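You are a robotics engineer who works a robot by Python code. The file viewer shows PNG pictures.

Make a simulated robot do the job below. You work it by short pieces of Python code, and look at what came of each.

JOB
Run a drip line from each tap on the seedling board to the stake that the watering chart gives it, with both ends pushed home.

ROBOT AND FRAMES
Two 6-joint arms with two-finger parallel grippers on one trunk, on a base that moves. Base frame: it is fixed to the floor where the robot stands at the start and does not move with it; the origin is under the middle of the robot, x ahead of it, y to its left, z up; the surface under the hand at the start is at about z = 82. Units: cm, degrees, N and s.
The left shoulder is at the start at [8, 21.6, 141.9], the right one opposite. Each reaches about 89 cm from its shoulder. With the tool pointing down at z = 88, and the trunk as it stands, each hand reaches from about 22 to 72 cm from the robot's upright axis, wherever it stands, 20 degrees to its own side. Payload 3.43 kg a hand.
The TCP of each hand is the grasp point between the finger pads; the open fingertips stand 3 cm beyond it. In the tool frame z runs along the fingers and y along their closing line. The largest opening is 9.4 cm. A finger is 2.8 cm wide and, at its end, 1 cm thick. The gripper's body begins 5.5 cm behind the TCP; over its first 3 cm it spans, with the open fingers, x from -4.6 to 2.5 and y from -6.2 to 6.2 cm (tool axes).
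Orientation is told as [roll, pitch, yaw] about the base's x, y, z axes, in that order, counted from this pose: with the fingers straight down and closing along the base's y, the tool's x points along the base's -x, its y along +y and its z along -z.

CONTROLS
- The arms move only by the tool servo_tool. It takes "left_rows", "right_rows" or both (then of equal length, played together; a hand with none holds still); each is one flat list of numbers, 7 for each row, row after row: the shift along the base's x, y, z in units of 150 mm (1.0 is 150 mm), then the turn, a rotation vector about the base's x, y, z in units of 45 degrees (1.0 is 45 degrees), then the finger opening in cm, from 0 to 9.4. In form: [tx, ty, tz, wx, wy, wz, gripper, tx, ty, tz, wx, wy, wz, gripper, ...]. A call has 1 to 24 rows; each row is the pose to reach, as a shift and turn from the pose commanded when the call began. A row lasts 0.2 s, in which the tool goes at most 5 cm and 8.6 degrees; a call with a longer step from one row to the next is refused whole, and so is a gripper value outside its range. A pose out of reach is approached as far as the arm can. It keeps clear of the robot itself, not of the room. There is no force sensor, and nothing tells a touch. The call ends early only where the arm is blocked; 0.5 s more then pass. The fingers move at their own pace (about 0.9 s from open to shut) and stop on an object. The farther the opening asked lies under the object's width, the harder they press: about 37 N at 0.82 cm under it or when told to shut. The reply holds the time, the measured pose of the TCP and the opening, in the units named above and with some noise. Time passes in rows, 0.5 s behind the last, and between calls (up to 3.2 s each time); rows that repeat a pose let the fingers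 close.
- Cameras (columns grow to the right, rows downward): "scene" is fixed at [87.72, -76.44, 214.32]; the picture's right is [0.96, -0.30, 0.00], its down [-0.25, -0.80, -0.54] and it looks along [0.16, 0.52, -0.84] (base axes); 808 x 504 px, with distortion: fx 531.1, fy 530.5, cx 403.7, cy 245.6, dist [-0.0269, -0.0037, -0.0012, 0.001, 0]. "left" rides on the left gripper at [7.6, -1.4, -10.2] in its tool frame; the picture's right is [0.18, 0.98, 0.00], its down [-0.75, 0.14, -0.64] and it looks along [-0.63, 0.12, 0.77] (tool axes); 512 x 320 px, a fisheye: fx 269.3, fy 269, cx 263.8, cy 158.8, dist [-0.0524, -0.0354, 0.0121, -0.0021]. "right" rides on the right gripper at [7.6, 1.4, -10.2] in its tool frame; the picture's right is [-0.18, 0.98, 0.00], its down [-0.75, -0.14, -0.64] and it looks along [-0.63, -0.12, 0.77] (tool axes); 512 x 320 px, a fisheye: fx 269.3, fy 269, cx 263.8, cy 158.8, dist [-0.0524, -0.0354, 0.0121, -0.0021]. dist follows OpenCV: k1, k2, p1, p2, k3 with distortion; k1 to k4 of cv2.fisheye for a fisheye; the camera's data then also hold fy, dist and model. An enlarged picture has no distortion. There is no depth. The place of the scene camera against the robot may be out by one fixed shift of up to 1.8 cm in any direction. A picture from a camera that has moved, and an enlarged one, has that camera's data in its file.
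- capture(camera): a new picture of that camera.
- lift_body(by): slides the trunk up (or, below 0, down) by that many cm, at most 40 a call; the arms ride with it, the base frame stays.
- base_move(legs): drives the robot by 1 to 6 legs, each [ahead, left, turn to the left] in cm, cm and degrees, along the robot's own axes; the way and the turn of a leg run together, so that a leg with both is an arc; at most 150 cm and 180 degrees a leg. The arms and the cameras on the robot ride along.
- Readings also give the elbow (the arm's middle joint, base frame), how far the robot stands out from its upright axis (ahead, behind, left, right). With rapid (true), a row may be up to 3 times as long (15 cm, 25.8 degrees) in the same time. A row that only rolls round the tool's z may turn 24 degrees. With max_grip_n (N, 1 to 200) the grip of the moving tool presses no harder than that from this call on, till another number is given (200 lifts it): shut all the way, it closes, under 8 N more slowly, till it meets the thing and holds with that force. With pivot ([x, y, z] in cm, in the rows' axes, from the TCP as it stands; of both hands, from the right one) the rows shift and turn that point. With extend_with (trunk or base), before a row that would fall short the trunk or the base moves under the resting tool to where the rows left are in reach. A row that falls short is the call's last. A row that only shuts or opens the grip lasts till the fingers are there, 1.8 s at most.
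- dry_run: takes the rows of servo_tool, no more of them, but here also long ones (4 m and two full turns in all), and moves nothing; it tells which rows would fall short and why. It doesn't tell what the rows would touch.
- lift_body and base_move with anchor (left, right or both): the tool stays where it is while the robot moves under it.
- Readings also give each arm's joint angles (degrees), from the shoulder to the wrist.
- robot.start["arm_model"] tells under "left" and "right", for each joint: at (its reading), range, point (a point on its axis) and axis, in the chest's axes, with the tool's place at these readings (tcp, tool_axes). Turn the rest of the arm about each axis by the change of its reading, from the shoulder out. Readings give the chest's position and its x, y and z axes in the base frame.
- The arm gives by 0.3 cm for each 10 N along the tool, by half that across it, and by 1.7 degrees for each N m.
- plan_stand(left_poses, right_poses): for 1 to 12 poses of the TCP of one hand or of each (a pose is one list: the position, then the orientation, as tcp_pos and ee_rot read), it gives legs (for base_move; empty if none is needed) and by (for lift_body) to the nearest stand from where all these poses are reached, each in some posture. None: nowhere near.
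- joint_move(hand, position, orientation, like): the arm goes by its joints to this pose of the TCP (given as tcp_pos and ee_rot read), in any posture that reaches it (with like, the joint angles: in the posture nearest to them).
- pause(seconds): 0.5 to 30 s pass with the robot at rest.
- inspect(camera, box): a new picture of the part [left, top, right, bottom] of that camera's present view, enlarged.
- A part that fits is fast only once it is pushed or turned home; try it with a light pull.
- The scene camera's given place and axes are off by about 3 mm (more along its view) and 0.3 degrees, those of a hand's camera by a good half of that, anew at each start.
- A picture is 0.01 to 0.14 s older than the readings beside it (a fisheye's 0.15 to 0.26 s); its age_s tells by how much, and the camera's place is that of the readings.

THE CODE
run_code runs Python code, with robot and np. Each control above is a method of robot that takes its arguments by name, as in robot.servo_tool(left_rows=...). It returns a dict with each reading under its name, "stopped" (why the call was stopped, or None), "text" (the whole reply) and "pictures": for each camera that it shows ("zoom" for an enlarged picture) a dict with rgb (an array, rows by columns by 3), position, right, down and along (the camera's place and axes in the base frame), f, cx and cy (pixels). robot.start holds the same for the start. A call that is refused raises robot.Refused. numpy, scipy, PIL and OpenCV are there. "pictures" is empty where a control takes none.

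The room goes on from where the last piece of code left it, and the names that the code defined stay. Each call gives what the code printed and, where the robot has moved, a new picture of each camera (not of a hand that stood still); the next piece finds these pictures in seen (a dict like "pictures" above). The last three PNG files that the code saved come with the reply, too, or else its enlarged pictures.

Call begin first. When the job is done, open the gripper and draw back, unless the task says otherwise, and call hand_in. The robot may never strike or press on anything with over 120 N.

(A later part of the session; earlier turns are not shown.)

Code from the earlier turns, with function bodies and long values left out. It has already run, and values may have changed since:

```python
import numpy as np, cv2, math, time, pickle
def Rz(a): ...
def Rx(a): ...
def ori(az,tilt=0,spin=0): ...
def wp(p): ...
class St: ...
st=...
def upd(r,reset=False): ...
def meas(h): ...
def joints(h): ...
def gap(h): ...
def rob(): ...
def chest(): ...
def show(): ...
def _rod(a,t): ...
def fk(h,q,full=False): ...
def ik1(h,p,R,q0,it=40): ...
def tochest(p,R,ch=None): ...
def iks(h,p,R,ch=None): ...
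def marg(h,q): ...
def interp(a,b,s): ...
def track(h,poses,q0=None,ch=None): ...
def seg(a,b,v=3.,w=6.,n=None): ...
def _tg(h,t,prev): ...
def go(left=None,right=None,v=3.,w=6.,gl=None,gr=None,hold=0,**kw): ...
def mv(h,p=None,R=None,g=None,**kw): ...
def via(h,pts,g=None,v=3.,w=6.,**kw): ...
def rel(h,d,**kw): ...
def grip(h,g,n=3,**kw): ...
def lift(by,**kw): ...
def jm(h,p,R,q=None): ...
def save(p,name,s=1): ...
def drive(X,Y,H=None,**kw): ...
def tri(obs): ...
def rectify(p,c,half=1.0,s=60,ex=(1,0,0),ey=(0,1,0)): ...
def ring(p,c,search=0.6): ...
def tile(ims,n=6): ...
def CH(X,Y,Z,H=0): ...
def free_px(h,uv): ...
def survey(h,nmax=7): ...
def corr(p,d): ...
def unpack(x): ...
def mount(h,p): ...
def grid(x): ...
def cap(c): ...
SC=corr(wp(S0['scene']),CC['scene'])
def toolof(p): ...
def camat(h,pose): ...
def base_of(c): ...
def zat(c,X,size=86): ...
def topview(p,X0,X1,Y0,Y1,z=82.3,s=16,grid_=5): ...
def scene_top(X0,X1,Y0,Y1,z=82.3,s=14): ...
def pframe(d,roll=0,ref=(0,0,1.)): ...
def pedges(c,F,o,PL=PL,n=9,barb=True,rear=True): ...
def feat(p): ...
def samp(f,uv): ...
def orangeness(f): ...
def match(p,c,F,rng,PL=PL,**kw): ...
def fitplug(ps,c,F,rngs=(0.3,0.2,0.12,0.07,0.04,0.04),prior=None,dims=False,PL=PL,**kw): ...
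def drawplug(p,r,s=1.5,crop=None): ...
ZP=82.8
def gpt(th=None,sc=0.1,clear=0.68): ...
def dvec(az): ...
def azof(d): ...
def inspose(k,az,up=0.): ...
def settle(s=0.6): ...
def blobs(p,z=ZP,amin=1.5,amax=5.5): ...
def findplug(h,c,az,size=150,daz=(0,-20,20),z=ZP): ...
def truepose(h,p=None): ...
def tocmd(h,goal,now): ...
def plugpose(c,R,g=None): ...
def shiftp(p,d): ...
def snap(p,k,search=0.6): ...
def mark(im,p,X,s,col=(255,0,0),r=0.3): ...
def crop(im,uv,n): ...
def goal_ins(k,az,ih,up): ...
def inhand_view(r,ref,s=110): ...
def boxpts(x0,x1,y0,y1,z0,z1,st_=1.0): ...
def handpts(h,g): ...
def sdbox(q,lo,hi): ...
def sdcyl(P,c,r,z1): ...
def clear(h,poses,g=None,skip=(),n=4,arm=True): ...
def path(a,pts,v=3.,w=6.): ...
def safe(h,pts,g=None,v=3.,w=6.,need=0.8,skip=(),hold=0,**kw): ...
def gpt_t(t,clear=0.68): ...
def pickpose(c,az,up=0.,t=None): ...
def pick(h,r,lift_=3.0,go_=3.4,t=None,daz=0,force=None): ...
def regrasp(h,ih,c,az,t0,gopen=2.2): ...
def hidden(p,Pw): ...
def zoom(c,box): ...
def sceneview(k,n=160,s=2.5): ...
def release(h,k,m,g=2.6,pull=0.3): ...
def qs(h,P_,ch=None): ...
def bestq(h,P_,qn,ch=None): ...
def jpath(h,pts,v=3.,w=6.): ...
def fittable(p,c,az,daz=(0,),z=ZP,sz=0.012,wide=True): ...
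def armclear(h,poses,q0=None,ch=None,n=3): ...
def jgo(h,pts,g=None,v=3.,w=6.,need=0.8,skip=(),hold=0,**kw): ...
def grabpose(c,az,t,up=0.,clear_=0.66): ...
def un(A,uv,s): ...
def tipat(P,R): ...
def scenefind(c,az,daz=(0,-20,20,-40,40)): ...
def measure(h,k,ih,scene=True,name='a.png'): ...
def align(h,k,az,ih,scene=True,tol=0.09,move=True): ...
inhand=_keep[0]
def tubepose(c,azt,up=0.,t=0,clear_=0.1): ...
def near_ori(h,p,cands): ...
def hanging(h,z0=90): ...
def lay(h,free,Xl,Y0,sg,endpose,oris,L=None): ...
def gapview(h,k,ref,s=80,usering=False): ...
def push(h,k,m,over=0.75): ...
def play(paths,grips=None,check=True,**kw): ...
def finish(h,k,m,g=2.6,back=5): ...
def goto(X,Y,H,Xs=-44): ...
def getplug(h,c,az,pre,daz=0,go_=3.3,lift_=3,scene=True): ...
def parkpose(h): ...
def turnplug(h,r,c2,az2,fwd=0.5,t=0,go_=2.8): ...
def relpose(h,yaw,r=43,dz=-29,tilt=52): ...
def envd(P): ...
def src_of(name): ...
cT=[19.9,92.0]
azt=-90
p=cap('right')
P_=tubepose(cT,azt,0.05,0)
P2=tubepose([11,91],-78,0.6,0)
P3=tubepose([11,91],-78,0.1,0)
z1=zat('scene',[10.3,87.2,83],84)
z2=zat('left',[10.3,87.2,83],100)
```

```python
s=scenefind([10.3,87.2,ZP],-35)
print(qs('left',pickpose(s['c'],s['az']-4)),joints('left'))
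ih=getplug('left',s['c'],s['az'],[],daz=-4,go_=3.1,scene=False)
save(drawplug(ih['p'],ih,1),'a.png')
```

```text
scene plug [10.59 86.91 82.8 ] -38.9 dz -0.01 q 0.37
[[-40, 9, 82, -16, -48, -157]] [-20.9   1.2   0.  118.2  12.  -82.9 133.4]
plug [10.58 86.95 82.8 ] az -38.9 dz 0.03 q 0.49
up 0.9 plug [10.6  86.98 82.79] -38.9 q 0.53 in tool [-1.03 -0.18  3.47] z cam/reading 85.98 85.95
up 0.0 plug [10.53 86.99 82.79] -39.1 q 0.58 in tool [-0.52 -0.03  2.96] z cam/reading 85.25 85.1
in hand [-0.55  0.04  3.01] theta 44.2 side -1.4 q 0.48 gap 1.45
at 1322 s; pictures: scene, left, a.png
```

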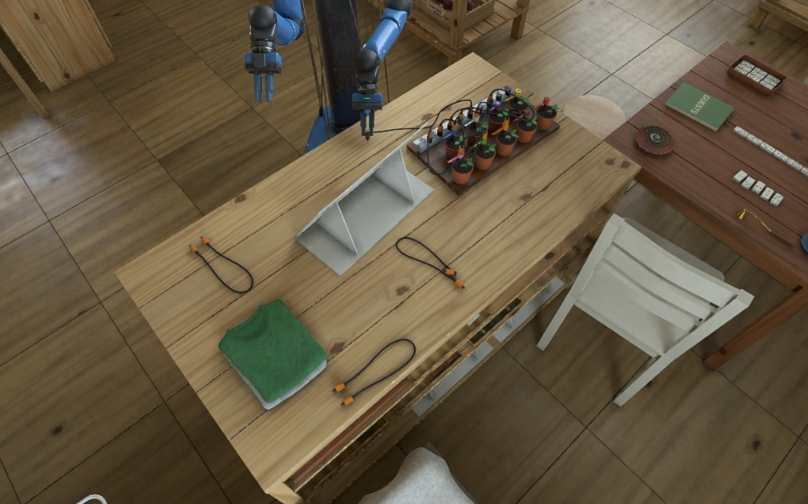

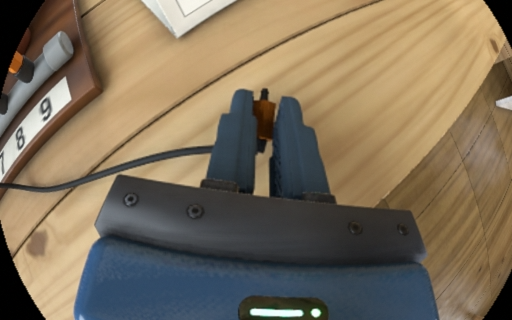

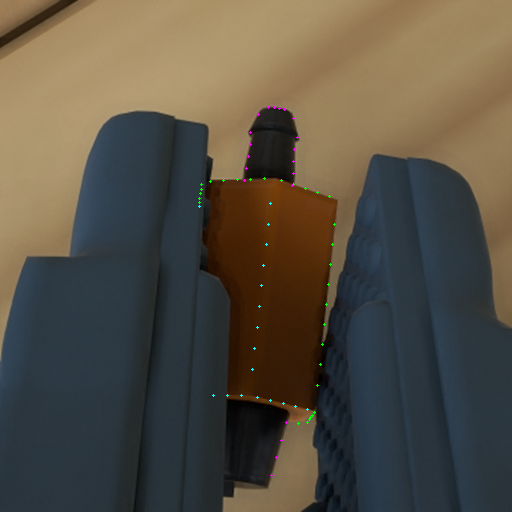

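```python
Ra=st.cmd['left'][1]
jgo('left',[plugpose([11,90,92],Ra),plugpose([14,99,103],ori(-30,45)),plugpose([20,112,110],ori(-35,45)),plugpose([29,122,108],ori(-45,45)),plugpose([33.5,123,102],ori(-50,45))],v=2,w=5); settle(1)
ih=inhand('left',prev=ih)
save(zoom('scene',[400,50,580,180]),'a.png')
```

```text
in hand [-0.55  0.04  3.02] theta 44.2 side -0.3 q 0.52 gap 1.44
at 1338 s; pictures: scene, left, a.png
```

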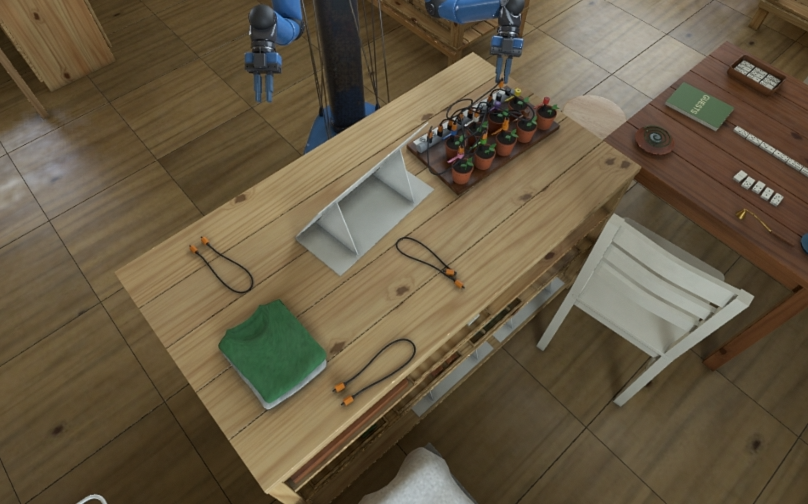

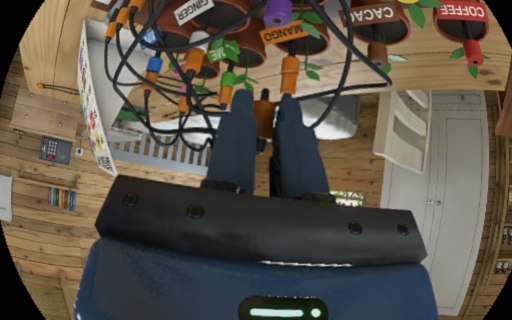

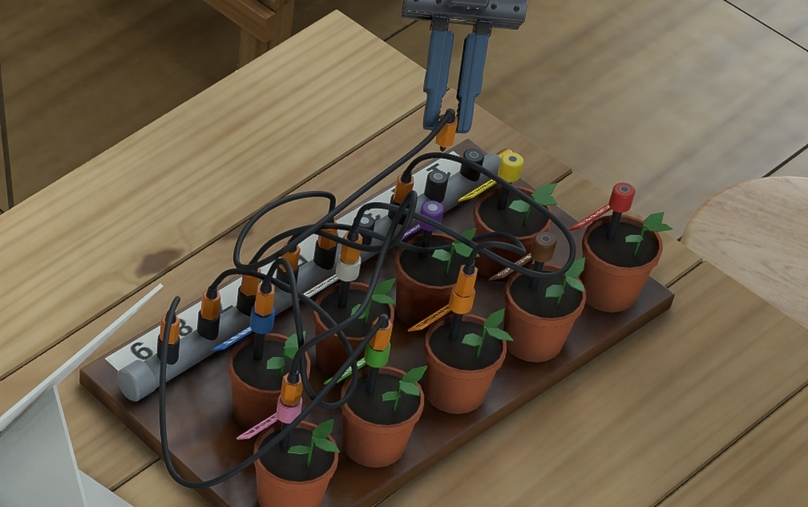

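```python
jgo('left',[inspose('purple',-50,2.8)],v=1.2,w=4); settle(0.7)
ih=inhand('left',prev=ih); m=align('left','purple',-50,ih)
```

```text
in hand [-0.55  0.04  3.02] theta 44.3 side -0.3 q 0.53 gap 1.44
tip [-0.1   0.2   0.38] lean [ 0.3 -0.3] q 0.52 ring 0.81 | scene [ 0.03 -0.04 -0.01] q 0.46 -> e [-0.08  0.16  0.37]
tip [-0.07  0.01  0.31] lean [ 0.3 -0.3] q 0.52 ring 0.78 | scene [ 0.04 -0.07 -0.02] q 0.50 -> e [-0.03 -0.05  0.3 ]
at 1342 s; pictures: scene, left, a.png
```

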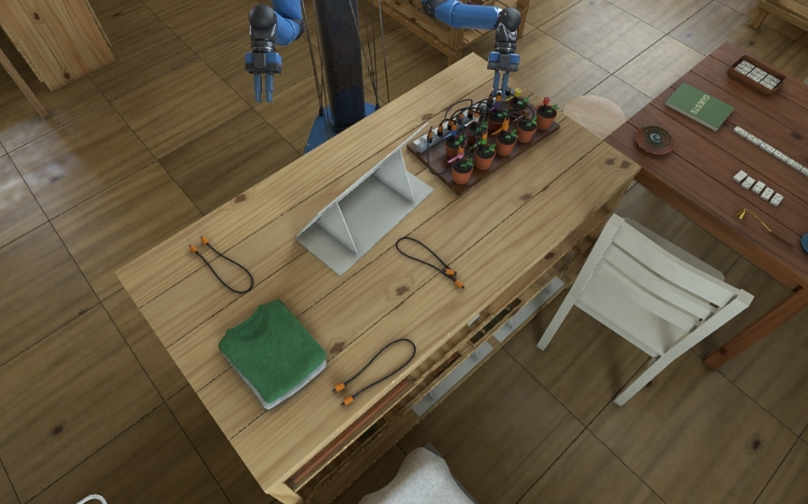

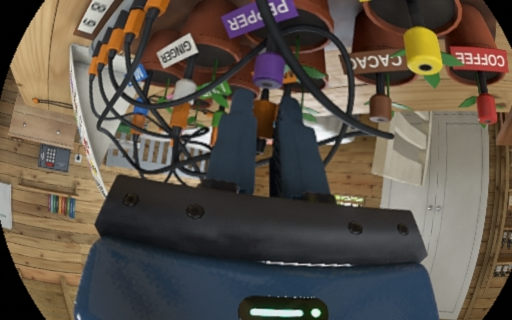

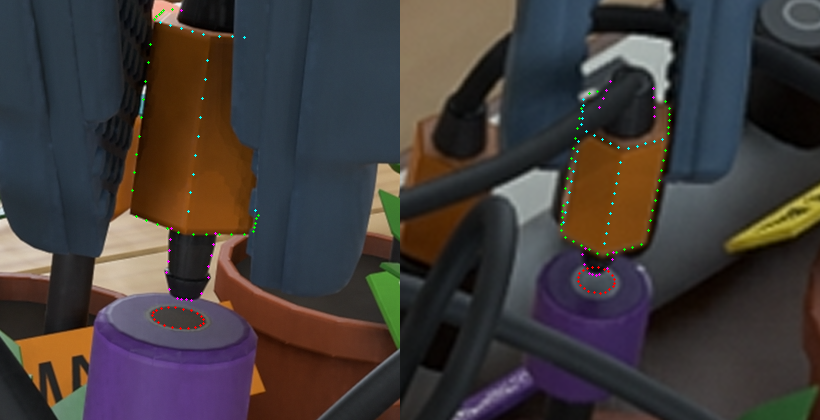

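```python
finish('left','purple',m,back=0)
R=st.cmd['left'][1]; rel('left',-R[:,2]*5+[0,0,1],v=1.2); rel('left',[-3,4,6],v=1.5); settle(0.5)
save(zoom('scene',[400,50,580,180]),'a.png')
```

```text
face 0.58 lag 0.40 gap 1.44 ring 0.62 | face 0.00 lag 0.75 gap 1.44 | face 0.08 lag -0.15 gap 1.44 | face -0.21 lag 0.09 gap 2.64 |
at 1354 s; pictures: scene, left, b.png, a.png
```

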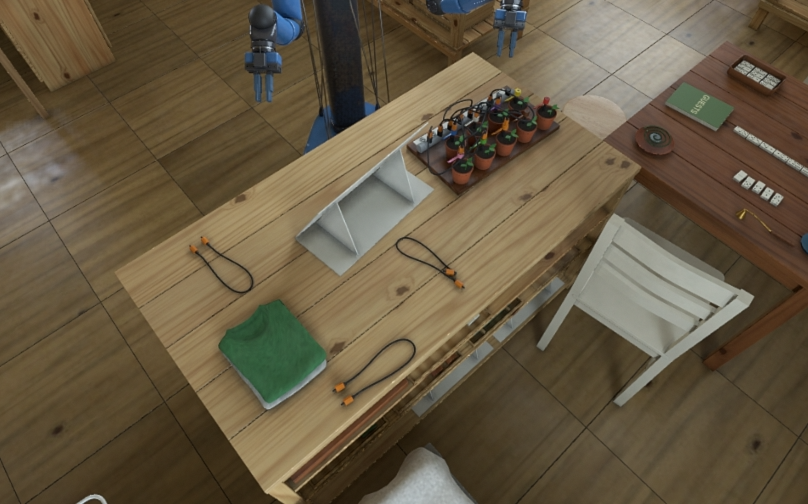

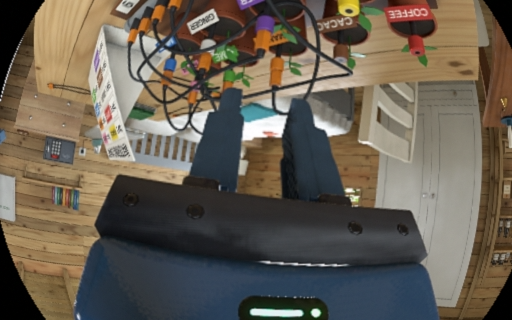

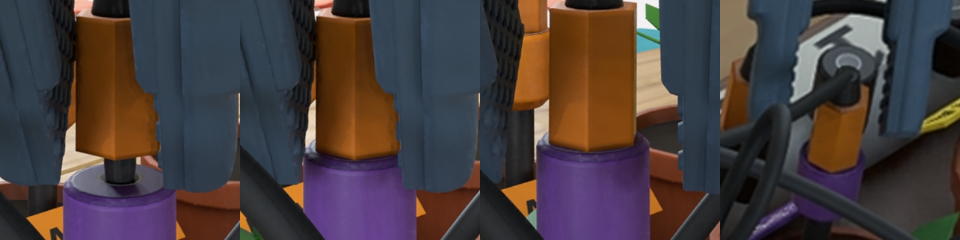

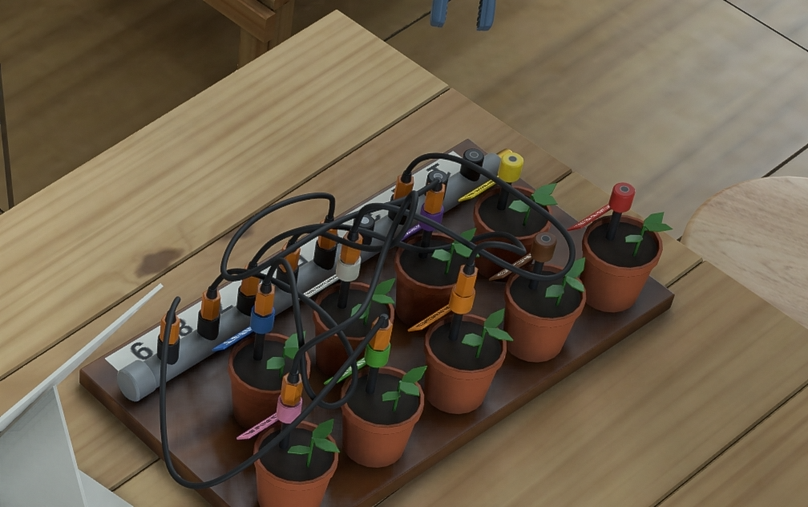

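```python
jgo('left',[([22,138,113],ori(-20,50)),parkpose('left')])
lift(149-chest()[0][2]); settle(0.5); upd(st.r,True)
drive(-44,rob()[1]); drive(rob()[0],rob()[1],-15); drive(-44,10); settle(1); upd(st.r,True)
jgo('right',[relpose('right',-25,52,-20,62),relpose('right',-25,57,0,85),relpose('right',-25,52,32,115)])
drive(-44,-33); settle(1); upd(st.r,True)
jgo('left',[relpose('left',40,46),relpose('left',70,46)],g=1.0)
show()
```

```text
t 1380.6 robot [-44.2  -33.79 -17.6 ] chest [-44.3  -33.61 148.91] stopped None
  left [ -2.03  21.   119.99] z [ 0.48  0.62 -0.62] x [-0.38 -0.49 -0.79] gap 1.05 q [ 69.6   1.8   0.  133.3  -0.3 -83.2   0.2] err [ 0.04 -0.06  0.08] 0.24
  right [ -4.97 -91.72 180.66] z [ 0.67 -0.61  0.42] x [ 0.32 -0.28 -0.91] gap 1.95 q [ 25.2  70.1   0.  120.    0.2 -74.9   0.2] err [-0.08 -0.06 -0.08] 0.14
at 1381 s; pictures: scene, right, left
```

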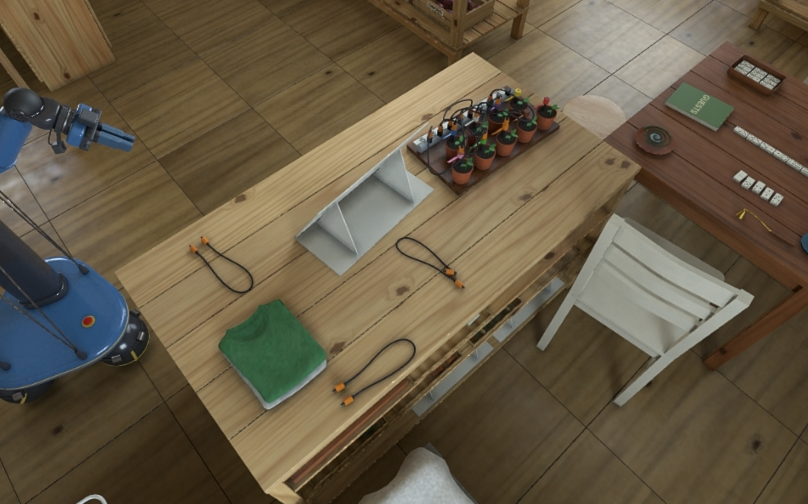

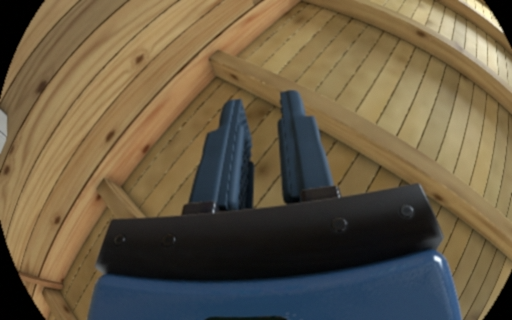

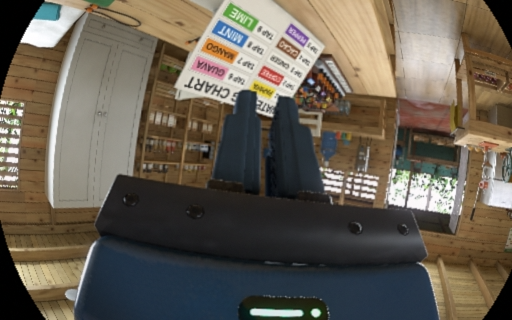

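```python
drive(rob()[0],rob()[1],-15); print(rob())
drive(-12,-33.5); print(rob()); drive(10,-33,-15); print(rob()); drive(23,-32); print(rob()); drive(24.6,-28.8); settle(1); upd(st.r,True); show()
save(scene_top(38,80,50,90,s=20),'a.png')
```

```text
[-44.26 -33.38 -15.  ]
[-11.94 -33.74 -15.2 ]
[  9.98 -33.03 -15.4 ]
[ 22.59 -32.25 -15.5 ]
t 1393.2 robot [ 24.5  -28.47 -15.5 ] chest [ 24.82 -28.61 148.94] stopped None
  left [ 65.25  27.34 120.07] z [ 0.46  0.64 -0.62] x [-0.36 -0.5  -0.79] gap 1.05 q [ 69.5   1.8   0.  133.3  -0.4 -83.1   0.2] err [0. 0. 0.] 0.0
  right [ 66.13 -85.39 180.63] z [ 0.69 -0.59  0.42] x [ 0.32 -0.27 -0.91] gap 1.95 q [ 25.1  70.1   0.  120.    0.2 -74.9   0.2] err [0. 0. 0.] 0.0
at 1393 s; pictures: scene, right, left, a.png
```

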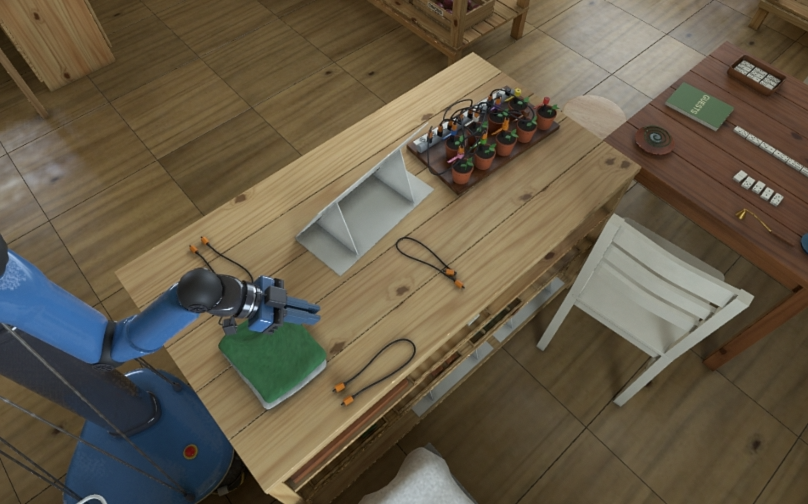

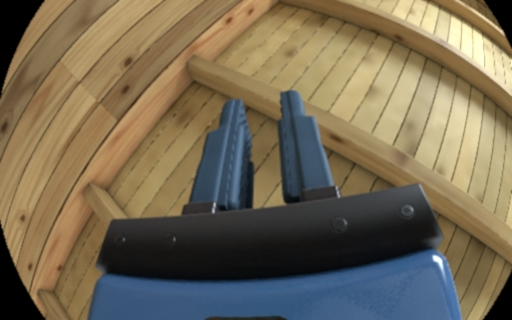

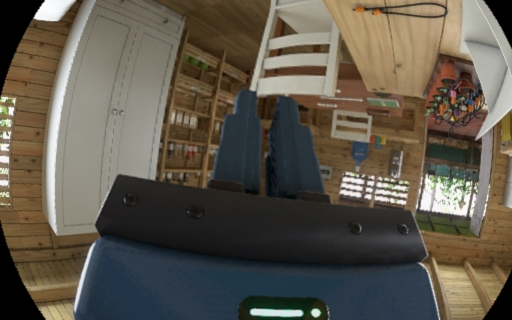

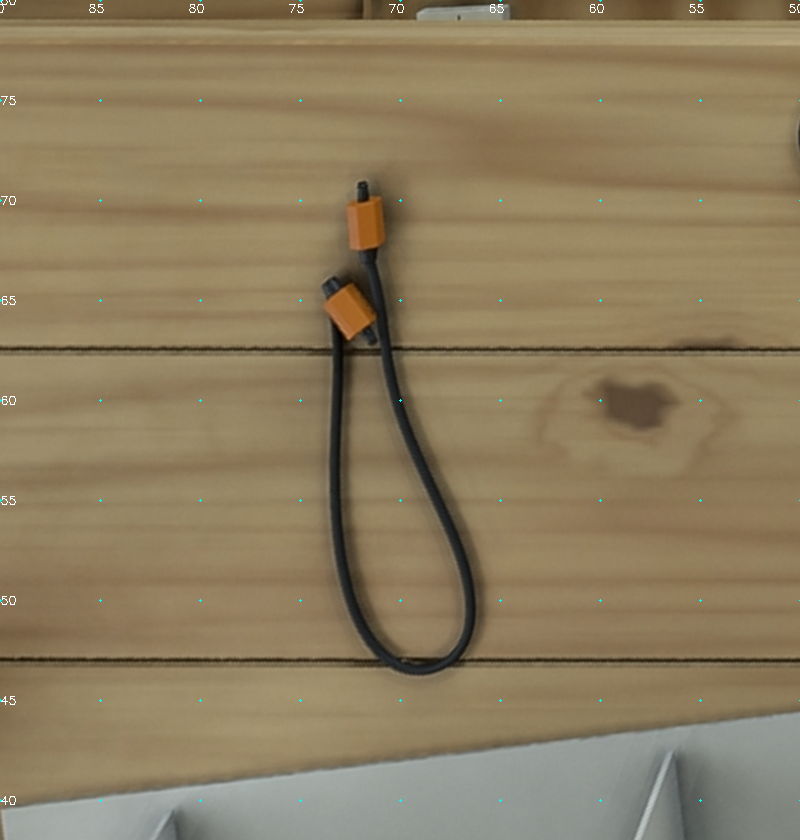

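```python
c0,C0=chest()
rk=[([54,70.4],78,54),([54.5,66],78,44),([55.5,61],77,35),([56.5,55],75,26),([57.5,50],73,18)]
for Z in (119,121,123):
    ch=(c0+[0,0,Z-c0[2]],C0)
    for c_,a,t in rk:
        P_=tubepose(c_,a,0.05,t); q=qs('left',P_,ch)
        print(Z,c_,q,[x[:3] for x in armclear('left',[P_],ch=ch)][:2] if q else '',[x[:3] for x in clear('left',[P_],g=1) if x[:2]!=('finger','table')][:2])
```

```text
119 [54, 70.4] [[95, 53, 39, 2, -38, -2]] [('fore2', 'chart', 3.29), ('fore1', 'shirt', 4.0)] [('cam', 'table', 0.84), ('body', 'chart', 3.76)]
119 [54.5, 66] [[93, 48, 53, 0, -57, 0]] [('fore1', 'shirt', 3.41), ('fore2', 'shirt', 4.11)] [('cam', 'table', 3.53), ('body', 'chart', 5.17)]
119 [55.5, 61] [[92, 45, 63, 0, -73, 1]] [('upper', 'shirt', 2.73), ('fore1', 'shirt', 3.04)] [('cam', 'table', 5.7), ('body', 'chart', 6.28)]
119 [56.5, 55] [[90, 41, 73, 0, -88, 1]] [('upper', 'shirt', 1.02), ('fore1', 'shirt', 1.72)] [('body', 'table', 7.31), ('cam', 'table', 7.73)]
119 [57.5, 50] [[88, 39, 78, 0, -100, 1]] [('upper', 'shirt', 0.19), ('fore1', 'shirt', 0.89)] [('cam', 'shirt', 7.41), ('body', 'table', 7.89)]
121 [54, 70.4] [[95, 54, 33, 2, -33, -2]] [('fore2', 'chart', 3.29), ('fore1', 'shirt', 5.73)] [('cam', 'table', 0.84), ('body', 'chart', 3.76)]
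121 [54.5, 66] [[93, 48, 50, 0, -54, 0]] [('fore2', 'chart', 4.66), ('fore1', 'shirt', 4.66)] [('cam', 'table', 3.53), ('body', 'chart', 5.17)]
121 [55.5, 61] [[92, 44, 61, 0, -70, 1]] [('fore1', 'shirt', 4.14), ('upper', 'shirt', 4.4)] [('cam', 'table', 5.7), ('body', 'chart', 6.28)]
121 [56.5, 55] [[90, 40, 71, 0, -85, 1]] [('upper', 'shirt', 2.55), ('fore1', 'shirt', 3.25)] [('body', 'table', 7.31), ('cam', 'table', 7.73)]
121 [57.5, 50] [[88, 38, 77, 0, -97, 1]] [('upper', 'shirt', 1.67), ('fore1', 'shirt', 2.37)] [('cam', 'shirt', 7.41), ('body', 'table', 7.89)]
123 [54, 70.4] [[95, 56, 25, 2, -27, -3]] [('fore2', 'chart', 3.29), ('fore1', 'shirt', 8.03)] [('cam', 'table', 0.84), ('body', 'chart', 3.76)]
123 [54.5, 66] [[93, 48, 46, 0, -50, 0]] [('fore2', 'chart', 4.66), ('fore1', 'shirt', 6.03)] [('cam', 'table', 3.53), ('body', 'chart', 5.17)]
123 [55.5, 61] [[92, 44, 58, -1, -67, 1]] [('fore1', 'shirt', 5.3), ('fore2', 'shirt', 6.0)] [('cam', 'table', 5.7), ('body', 'chart', 6.28)]
123 [56.5, 55] [[90, 39, 69, 0, -82, 1]] [('upper', 'shirt', 4.16), ('fore1', 'shirt', 4.56)] [('body', 'table', 7.31), ('cam', 'table', 7.73)]
123 [57.5, 50] [[88, 37, 75, 0, -94, 1]] [('upper', 'shirt', 3.22), ('fore1', 'shirt', 3.92)] [('cam', 'shirt', 7.41), ('body', 'table', 7.89)]
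at 1393 s; pictures: none, as the robot has not moved
```

```python
c0,C0=chest(); d=122-c0[2]
Ph=(np.array([56,59,123.]),ori(77,48))
ac=armclear('left',[(Ph[0]+[0,0,d],Ph[1])],ch=(c0+[0,0,d],C0)); print(ac)
assert ac[0][2]>2
jgo('left',[(np.array([60,42,121.]),ori(70,50)),Ph],g=0.3)
lift(d); settle(); upd(st.r,True)
jgo('left',[tubepose([54,70.4],78,2.5,52)],v=2,hold=2); settle(0.7); show()
p=cap('left'); save(topview(p,44,70,58,80,z=82.3,s=24),'a.png')
save(zoom('scene',[350,200,490,300]),'b.png')
```

```text
[('upper', 'shirt', 3.94, 0), ('fore1', 'shirt', 4.64, 0), ('fore2', 'chart', 7.18, 0)]
t 1404.0 robot [ 24.5  -28.48 -15.5 ] chest [ 24.85 -28.61 122.16] stopped None
  left [53.37 68.14 87.45] z [ 0.16  0.77 -0.62] x [-0.13 -0.6  -0.79] gap 0.3 q [ 94.8  54.3   0.   35.6   1.3 -38.1  -1.9] err [-0.14  0.05 -0.1 ] 0.34
  right [ 66.24 -85.33 153.7 ] z [ 0.69 -0.59  0.42] x [ 0.32 -0.27 -0.91] gap 1.95 q [ 25.1  69.8   0.  120.2   0.2 -74.9   0.2] err [ 0.13 -0.03 -0.04] 0.0
at 1404 s; pictures: scene, right, left, a.png, b.png
```

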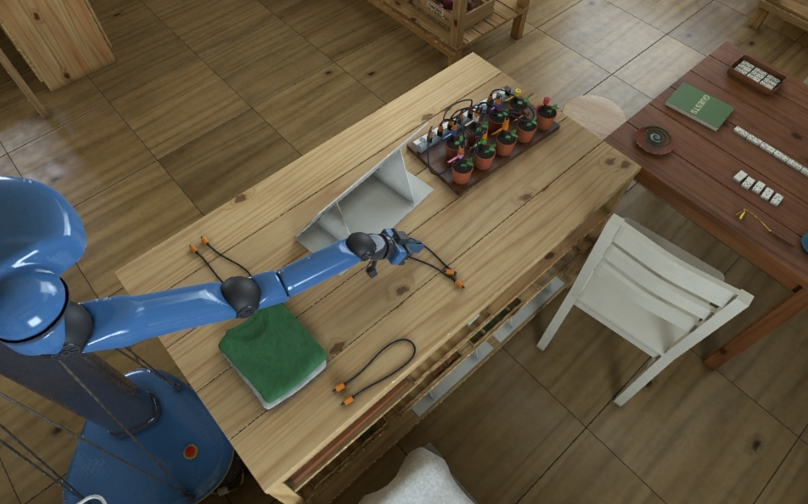

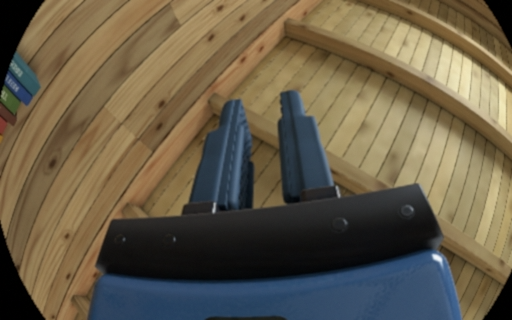

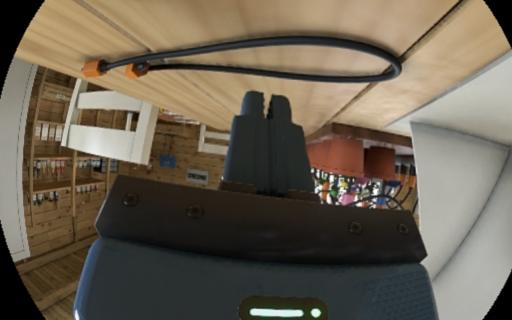

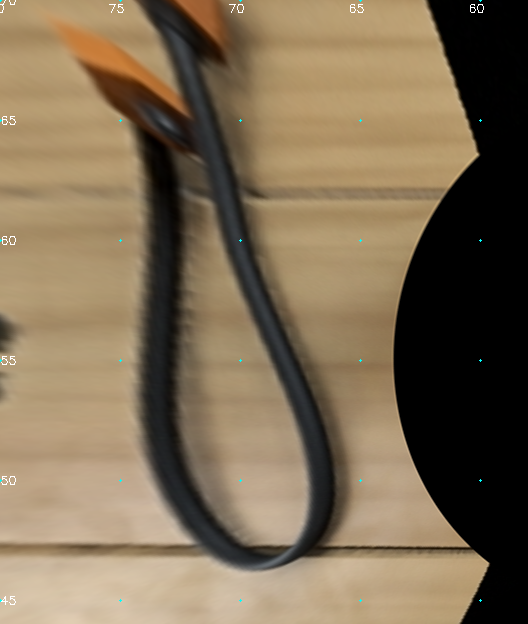

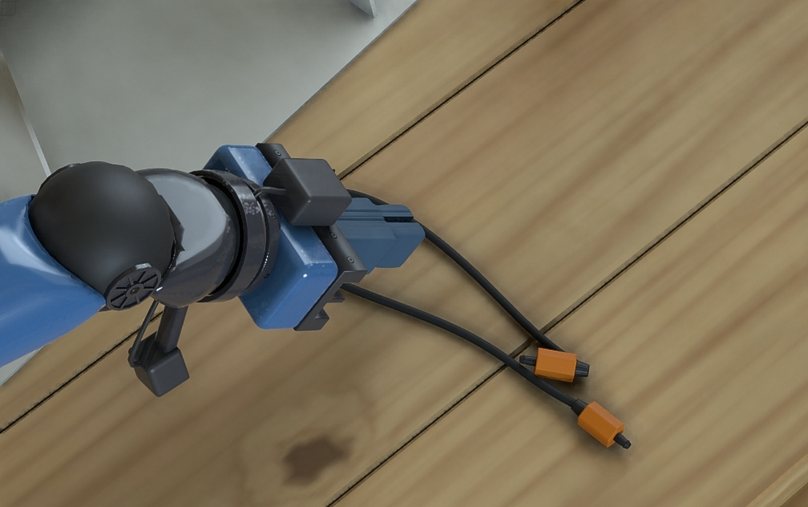

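```python
P_=tubepose([54,70.4],78,0.12,52); mv('left',*P_,v=0.8,hold=2); settle(0.5); print(meas('left')[0]-P_[0])
rk=[([54.2,68],78,48),([54.5,66],78,44),([55.5,61],77,35),([56.5,55],75,26)]
jgo('left',[tubepose(c_,a,0.1,t) for c_,a,t in rk],v=0.9,w=3,need=0.05); settle(0.6); show()
save(zoom('scene',[330,200,490,320]),'b.png')
```

```text
[ 0.02 -0.15 -0.25]
t 1410.4 robot [ 24.5  -28.48 -15.5 ] chest [ 24.85 -28.62 122.16] stopped None
  left [56.16 53.48 85.5 ] z [ 0.11  0.42 -0.9 ] x [-0.24 -0.87 -0.44] gap 0.3 q [ 89.7  39.7   0.   70.2  -0.6 -84.    0.4] err [-0.   -0.25 -0.01] 0.44
  right [ 66.25 -85.34 153.69] z [ 0.69 -0.59  0.42] x [ 0.32 -0.27 -0.91] gap 1.95 q [ 25.1  69.8   0.  120.2   0.2 -74.9   0.2] err [ 0.14 -0.04 -0.05] 0.0
at 1410 s; pictures: scene, left, b.png
```

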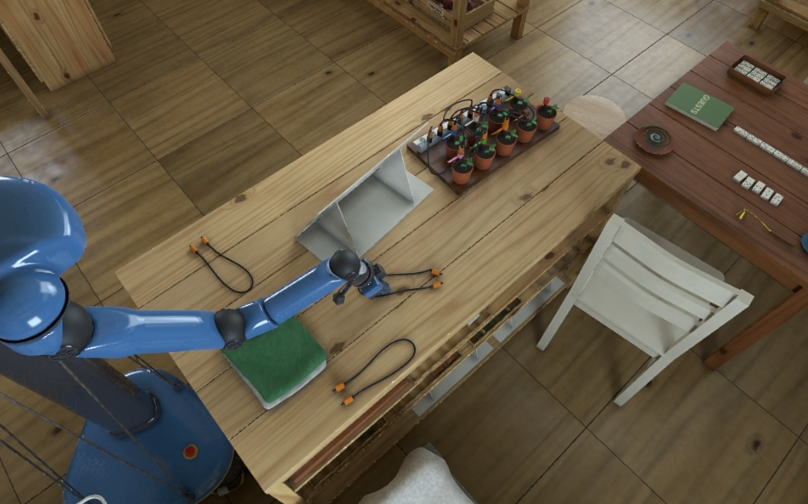

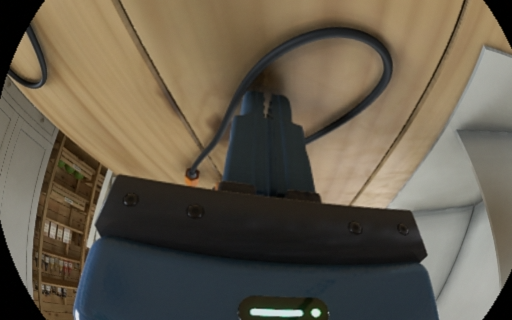

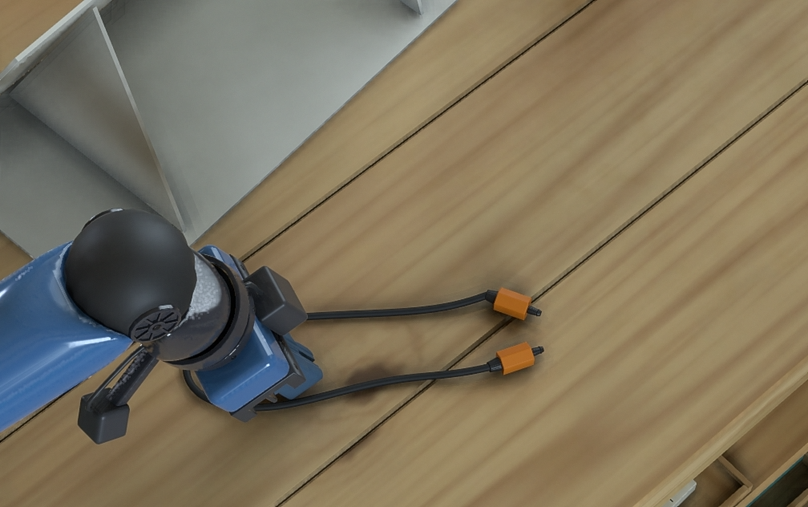

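```python
lift(8); settle(0.7); upd(st.r,True)
jgo('left',[tubepose([55.3,54.3],76,3,24),tubepose([55.3,54.3],76,0.2,24)],v=1.2,need=0.05,hold=2)
rk=[([55.5,50],74,18),([56,45],72,12),([56.3,41],70,8)]
jgo('left',[tubepose(c_,a,0.12,t) for c_,a,t in rk],v=0.9,w=3,need=0.05); settle(0.5)
rel('left',[0,1,5],v=1.5); jgo('left',[([60,40,100],ori(68,25))]); settle(0.6); show()
save(zoom('scene',[320,220,480,340]),'b.png')
p=cap('left'); save(topview(p,44,74,32,70,z=82.5,s=18),'a.png')
```

```text
t 1422.0 robot [ 24.5  -28.48 -15.5 ] chest [ 24.88 -28.67 129.95] stopped None
  left [59.82 39.85 99.98] z [ 0.15  0.39 -0.91] x [-0.34 -0.84 -0.42] gap 0.3 q [  81.9   27.5    0.   106.    -0.8 -108.7    1.3] err [-0.18 -0.15 -0.02] 0.26
  right [ 66.26 -85.23 161.69] z [ 0.69 -0.59  0.42] x [ 0.32 -0.27 -0.91] gap 1.95 q [ 25.1  70.1   0.  120.    0.1 -74.9   0.2] err [-0.02 -0.01  0.01] 0.1
at 1422 s; pictures: scene, right, left, b.png, a.png
```

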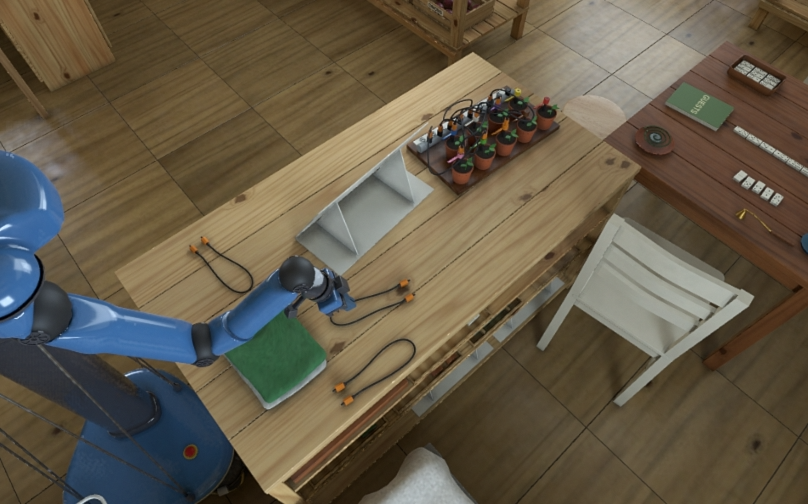

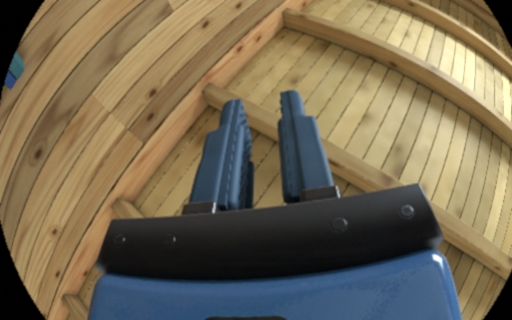

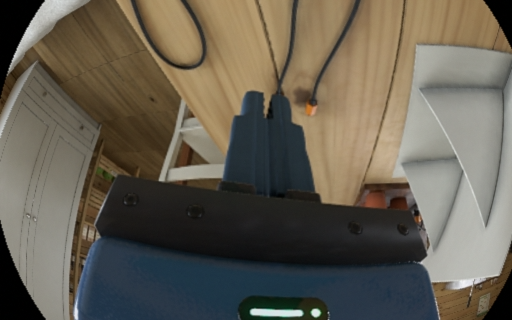

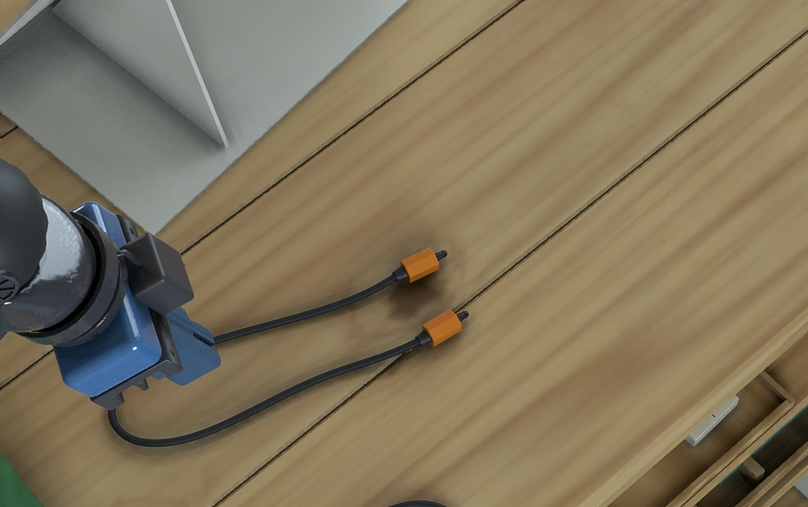

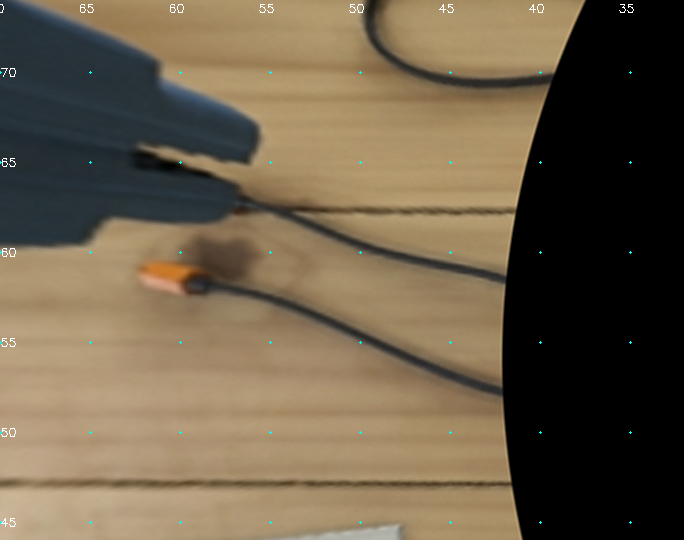

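```python
s=scenefind([58.5,60,ZP],80)
for da in (-20,-15,-10,0,5,10,15):
    P_=pickpose(s['c'],s['az']+da); q=qs('left',P_)
    print(da,q,[x[:3] for x in armclear('left',[P_])][:2] if q else '',[x[:3] for x in clear('left',[P_],g=3.2) if x[:2]!=('finger','table')][:2])
```

```text
scene plug [58.5  60.06 82.8 ] 76.6 dz -0.01 q 0.78
-20 [[94, 40, 48, 21, -47, 149]] [('fore2', 'chart', 3.93), ('fore1', 'shirt', 7.92)] [('body', 'chart', 4.06), ('body', 'table', 4.08)]
-15 [[93, 39, 51, 15, -46, 158]] [('fore2', 'chart', 5.27), ('fore1', 'shirt', 7.57)] [('body', 'table', 4.08), ('body', 'chart', 5.45)]
-10 [[92, 38, 52, 9, -45, 167]] [('fore2', 'chart', 6.6), ('fore1', 'shirt', 7.33)] [('body', 'table', 4.08), ('body', 'chart', 6.89)]
0 []  [('body', 'table', 4.08), ('body', 'chart', 9.31)]
5 [[87, 38, 52, -10, -46, -166]] [('fore1', 'shirt', 7.35), ('fore2', 'shirt', 8.01)] [('body', 'table', 4.08), ('body', 'chart', 9.71)]
10 [[86, 39, 50, -16, -46, -157]] [('fore1', 'shirt', 7.59), ('fore2', 'shirt', 8.16)] [('body', 'table', 4.08), ('body', 'chart', 10.17)]
15 [[85, 40, 48, -22, -47, -149]] [('fore1', 'shirt', 7.97), ('fore2', 'shirt', 8.39)] [('body', 'table', 4.08), ('body', 'chart', 10.68)]
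at 1422 s; pictures: 1493_zoom.png
```

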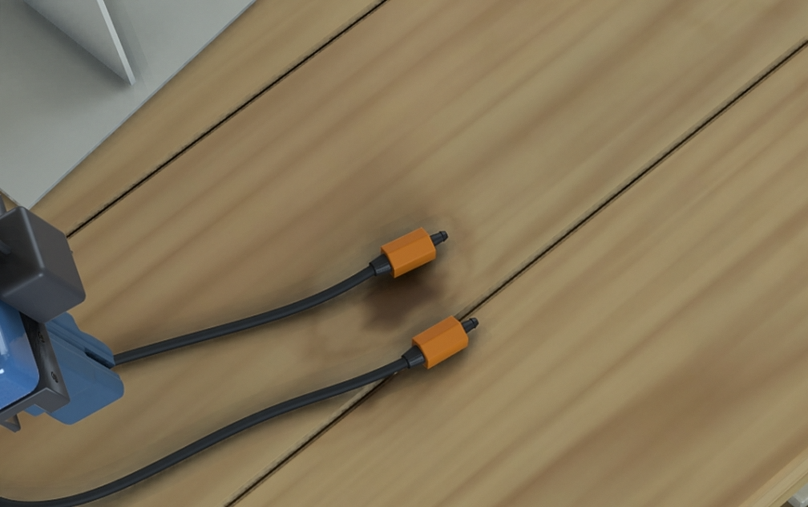

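```python
ih=getplug('left',s['c'],s['az'],[([60,48,100],ori(75,35,90)),([59,54,96],ori(82,42,165))],daz=7,go_=3.2,scene=False)
save(drawplug(ih['p'],ih,1),'a.png'); show()
```

```text
plug [58.46 60.03 82.79] az 76.5 dz 0.01 q 0.4
up 0.9 plug [58.47 60.1  82.78] 76.4 q 0.53 in tool [-1.22  0.16  3.46] z cam/reading 86.08 85.98
up 0.0 plug [58.44 60.04 82.78] 76.5 q 0.49 in tool [-0.57 -0.07  3.02] z cam/reading 85.32 85.21
in hand [-0.7   0.04  3.03] theta 45.4 side -0.4 q 0.59 gap 1.46
t 1434.9 robot [ 24.5  -28.48 -15.5 ] chest [ 24.88 -28.66 129.95] stopped None
  left [58.32 58.37 88.4 ] z [ 0.08  0.7  -0.71] x [0.08 0.7  0.71] gap 1.46 q [  86.7   37.4    0.    58.2  -10.8  -51.7 -164.5] err [-0.15  0.13  0.12] 0.37
  right [ 66.23 -85.26 161.62] z [ 0.69 -0.59  0.42] x [ 0.32 -0.27 -0.91] gap 1.95 q [ 25.1  70.1   0.  120.    0.1 -74.9   0.2] err [-0.04 -0.05 -0.06] 0.1
at 1435 s; pictures: scene, left, a.png
```

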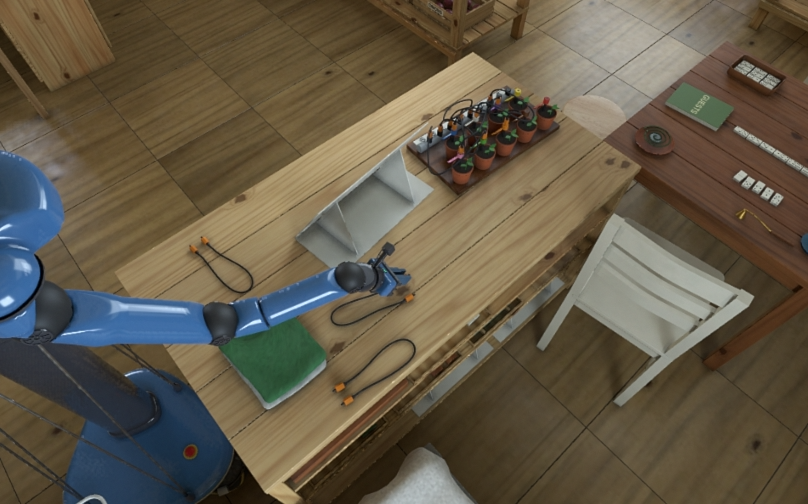

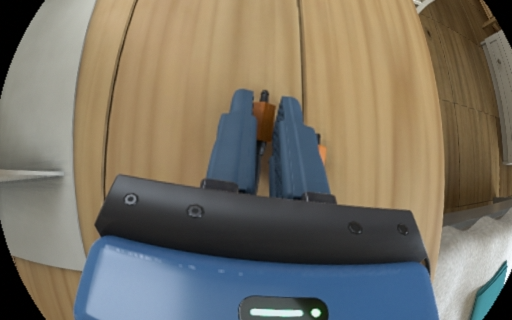

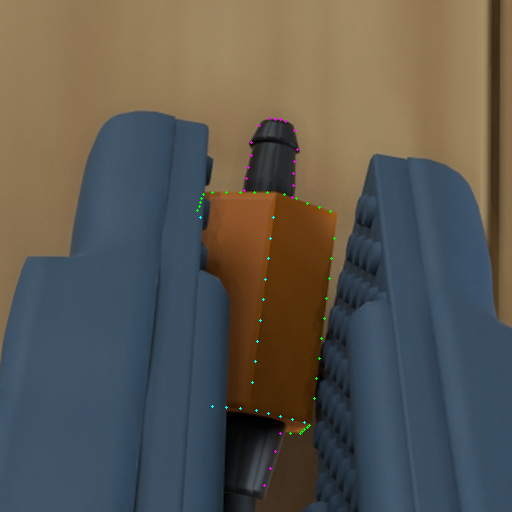

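```python
jgo('left',[(np.array([59,54,98.]),ori(80,48,160))],v=2)
lift(149-chest()[0][2]); settle(); upd(st.r,True)
jgo('left',[(np.array([60,50,130.]),ori(72,62,150)),(np.array([61,46,140.]),ori(68,75,135))],v=2); settle(1)
save(zoom('scene',[240,150,520,350]),'b.png')
jgo('left',[(relpose('left',60,54,-10,75)[0],ori(45,75,125))],v=2,w=6); settle(1.5)
save(zoom('scene',[200,200,500,420]),'a.png')
```

```text
at 1450 s; pictures: scene, right, left, b.png, a.png
```

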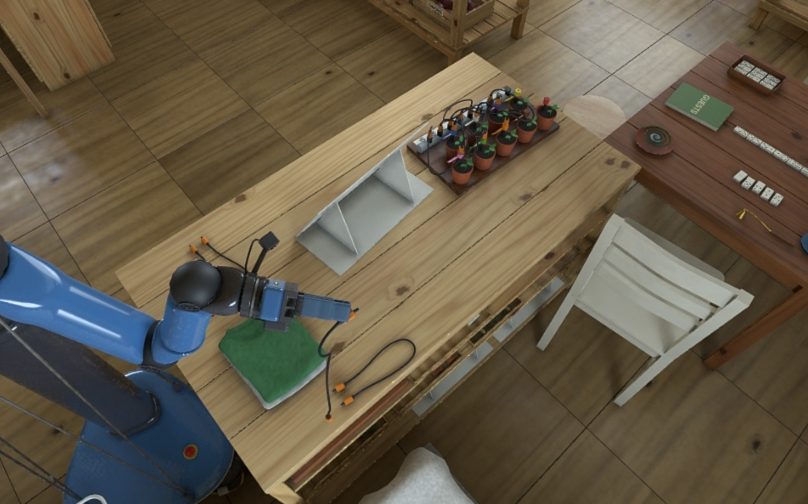

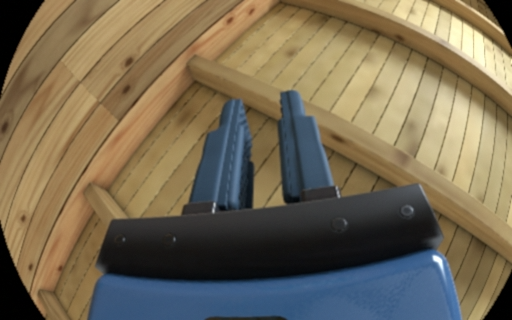

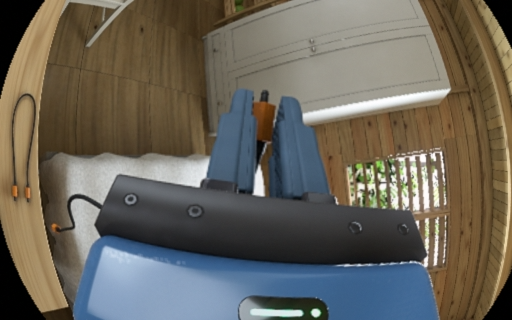

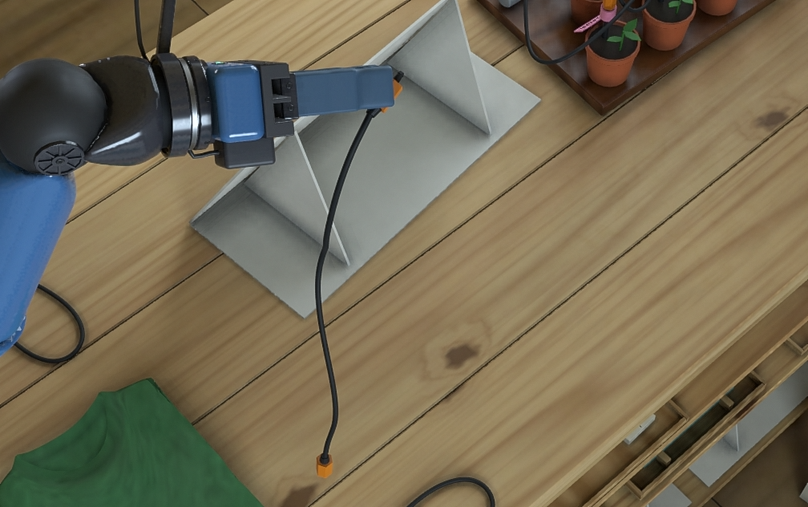

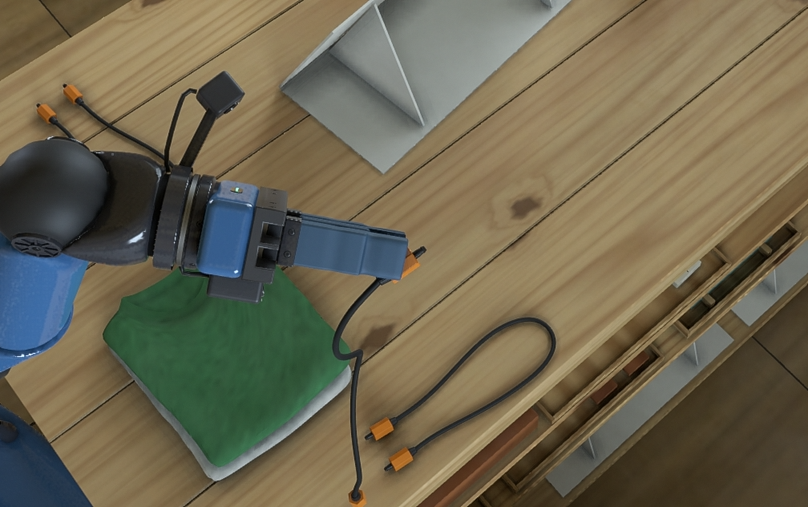

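```python
p=cap('left'); X,res_=tri([(p,(55,229)),(SC,(329,416))]); tp,tR=meas('left'); off=X-tp; print(X,res_,off); az_off=azof(tR[:,2])
assert X[2]>91
drive(24,-32.5); drive(-10,-33); drive(-44,-33); settle(1); upd(st.r,True)
jgo('left',[(relpose('left',20,54,-10,75)[0],ori(5,75,125)),(relpose('left',-20,54,-10,75)[0],ori(-35,75,125))],v=2,w=5)
drive(-44,20); settle(1); upd(st.r,True)
tp,tR=meas('left'); print('free',tp+Rz(azof(tR[:,2])-az_off)@off)
jgo('right',[relpose('right',-35,57,0,85),relpose('right',-55,48,-25,55)]); show()
```

```text
[77.49 20.68 95.2 ] [0.05, 0.05] [  1.01  -7.32 -43.58]
free [ 5.62  5.55 95.61]
t 1481.4 robot [-44.91  20.51 -15.  ] chest [-44.9   20.55 149.03] stopped None
  left [ 12.61   7.96 139.2 ] z [ 0.8  -0.54 -0.26] x [0.58 0.59 0.55] gap 1.45 q [ -20.7   23.4    0.   132.1   -1.6  -80.6 -124.4] err [-0.    0.04  0.01] 0.1
  right [-26.4  -47.65 123.96] z [ 0.28 -0.77 -0.57] x [-0.2   0.53 -0.82] gap 1.95 q [ 55.    7.5   0.  133.1  -0.1 -85.3  -0.1] err [-0.06 -0.12 -0.07] 0.35
at 1481 s; pictures: scene, right, left
```

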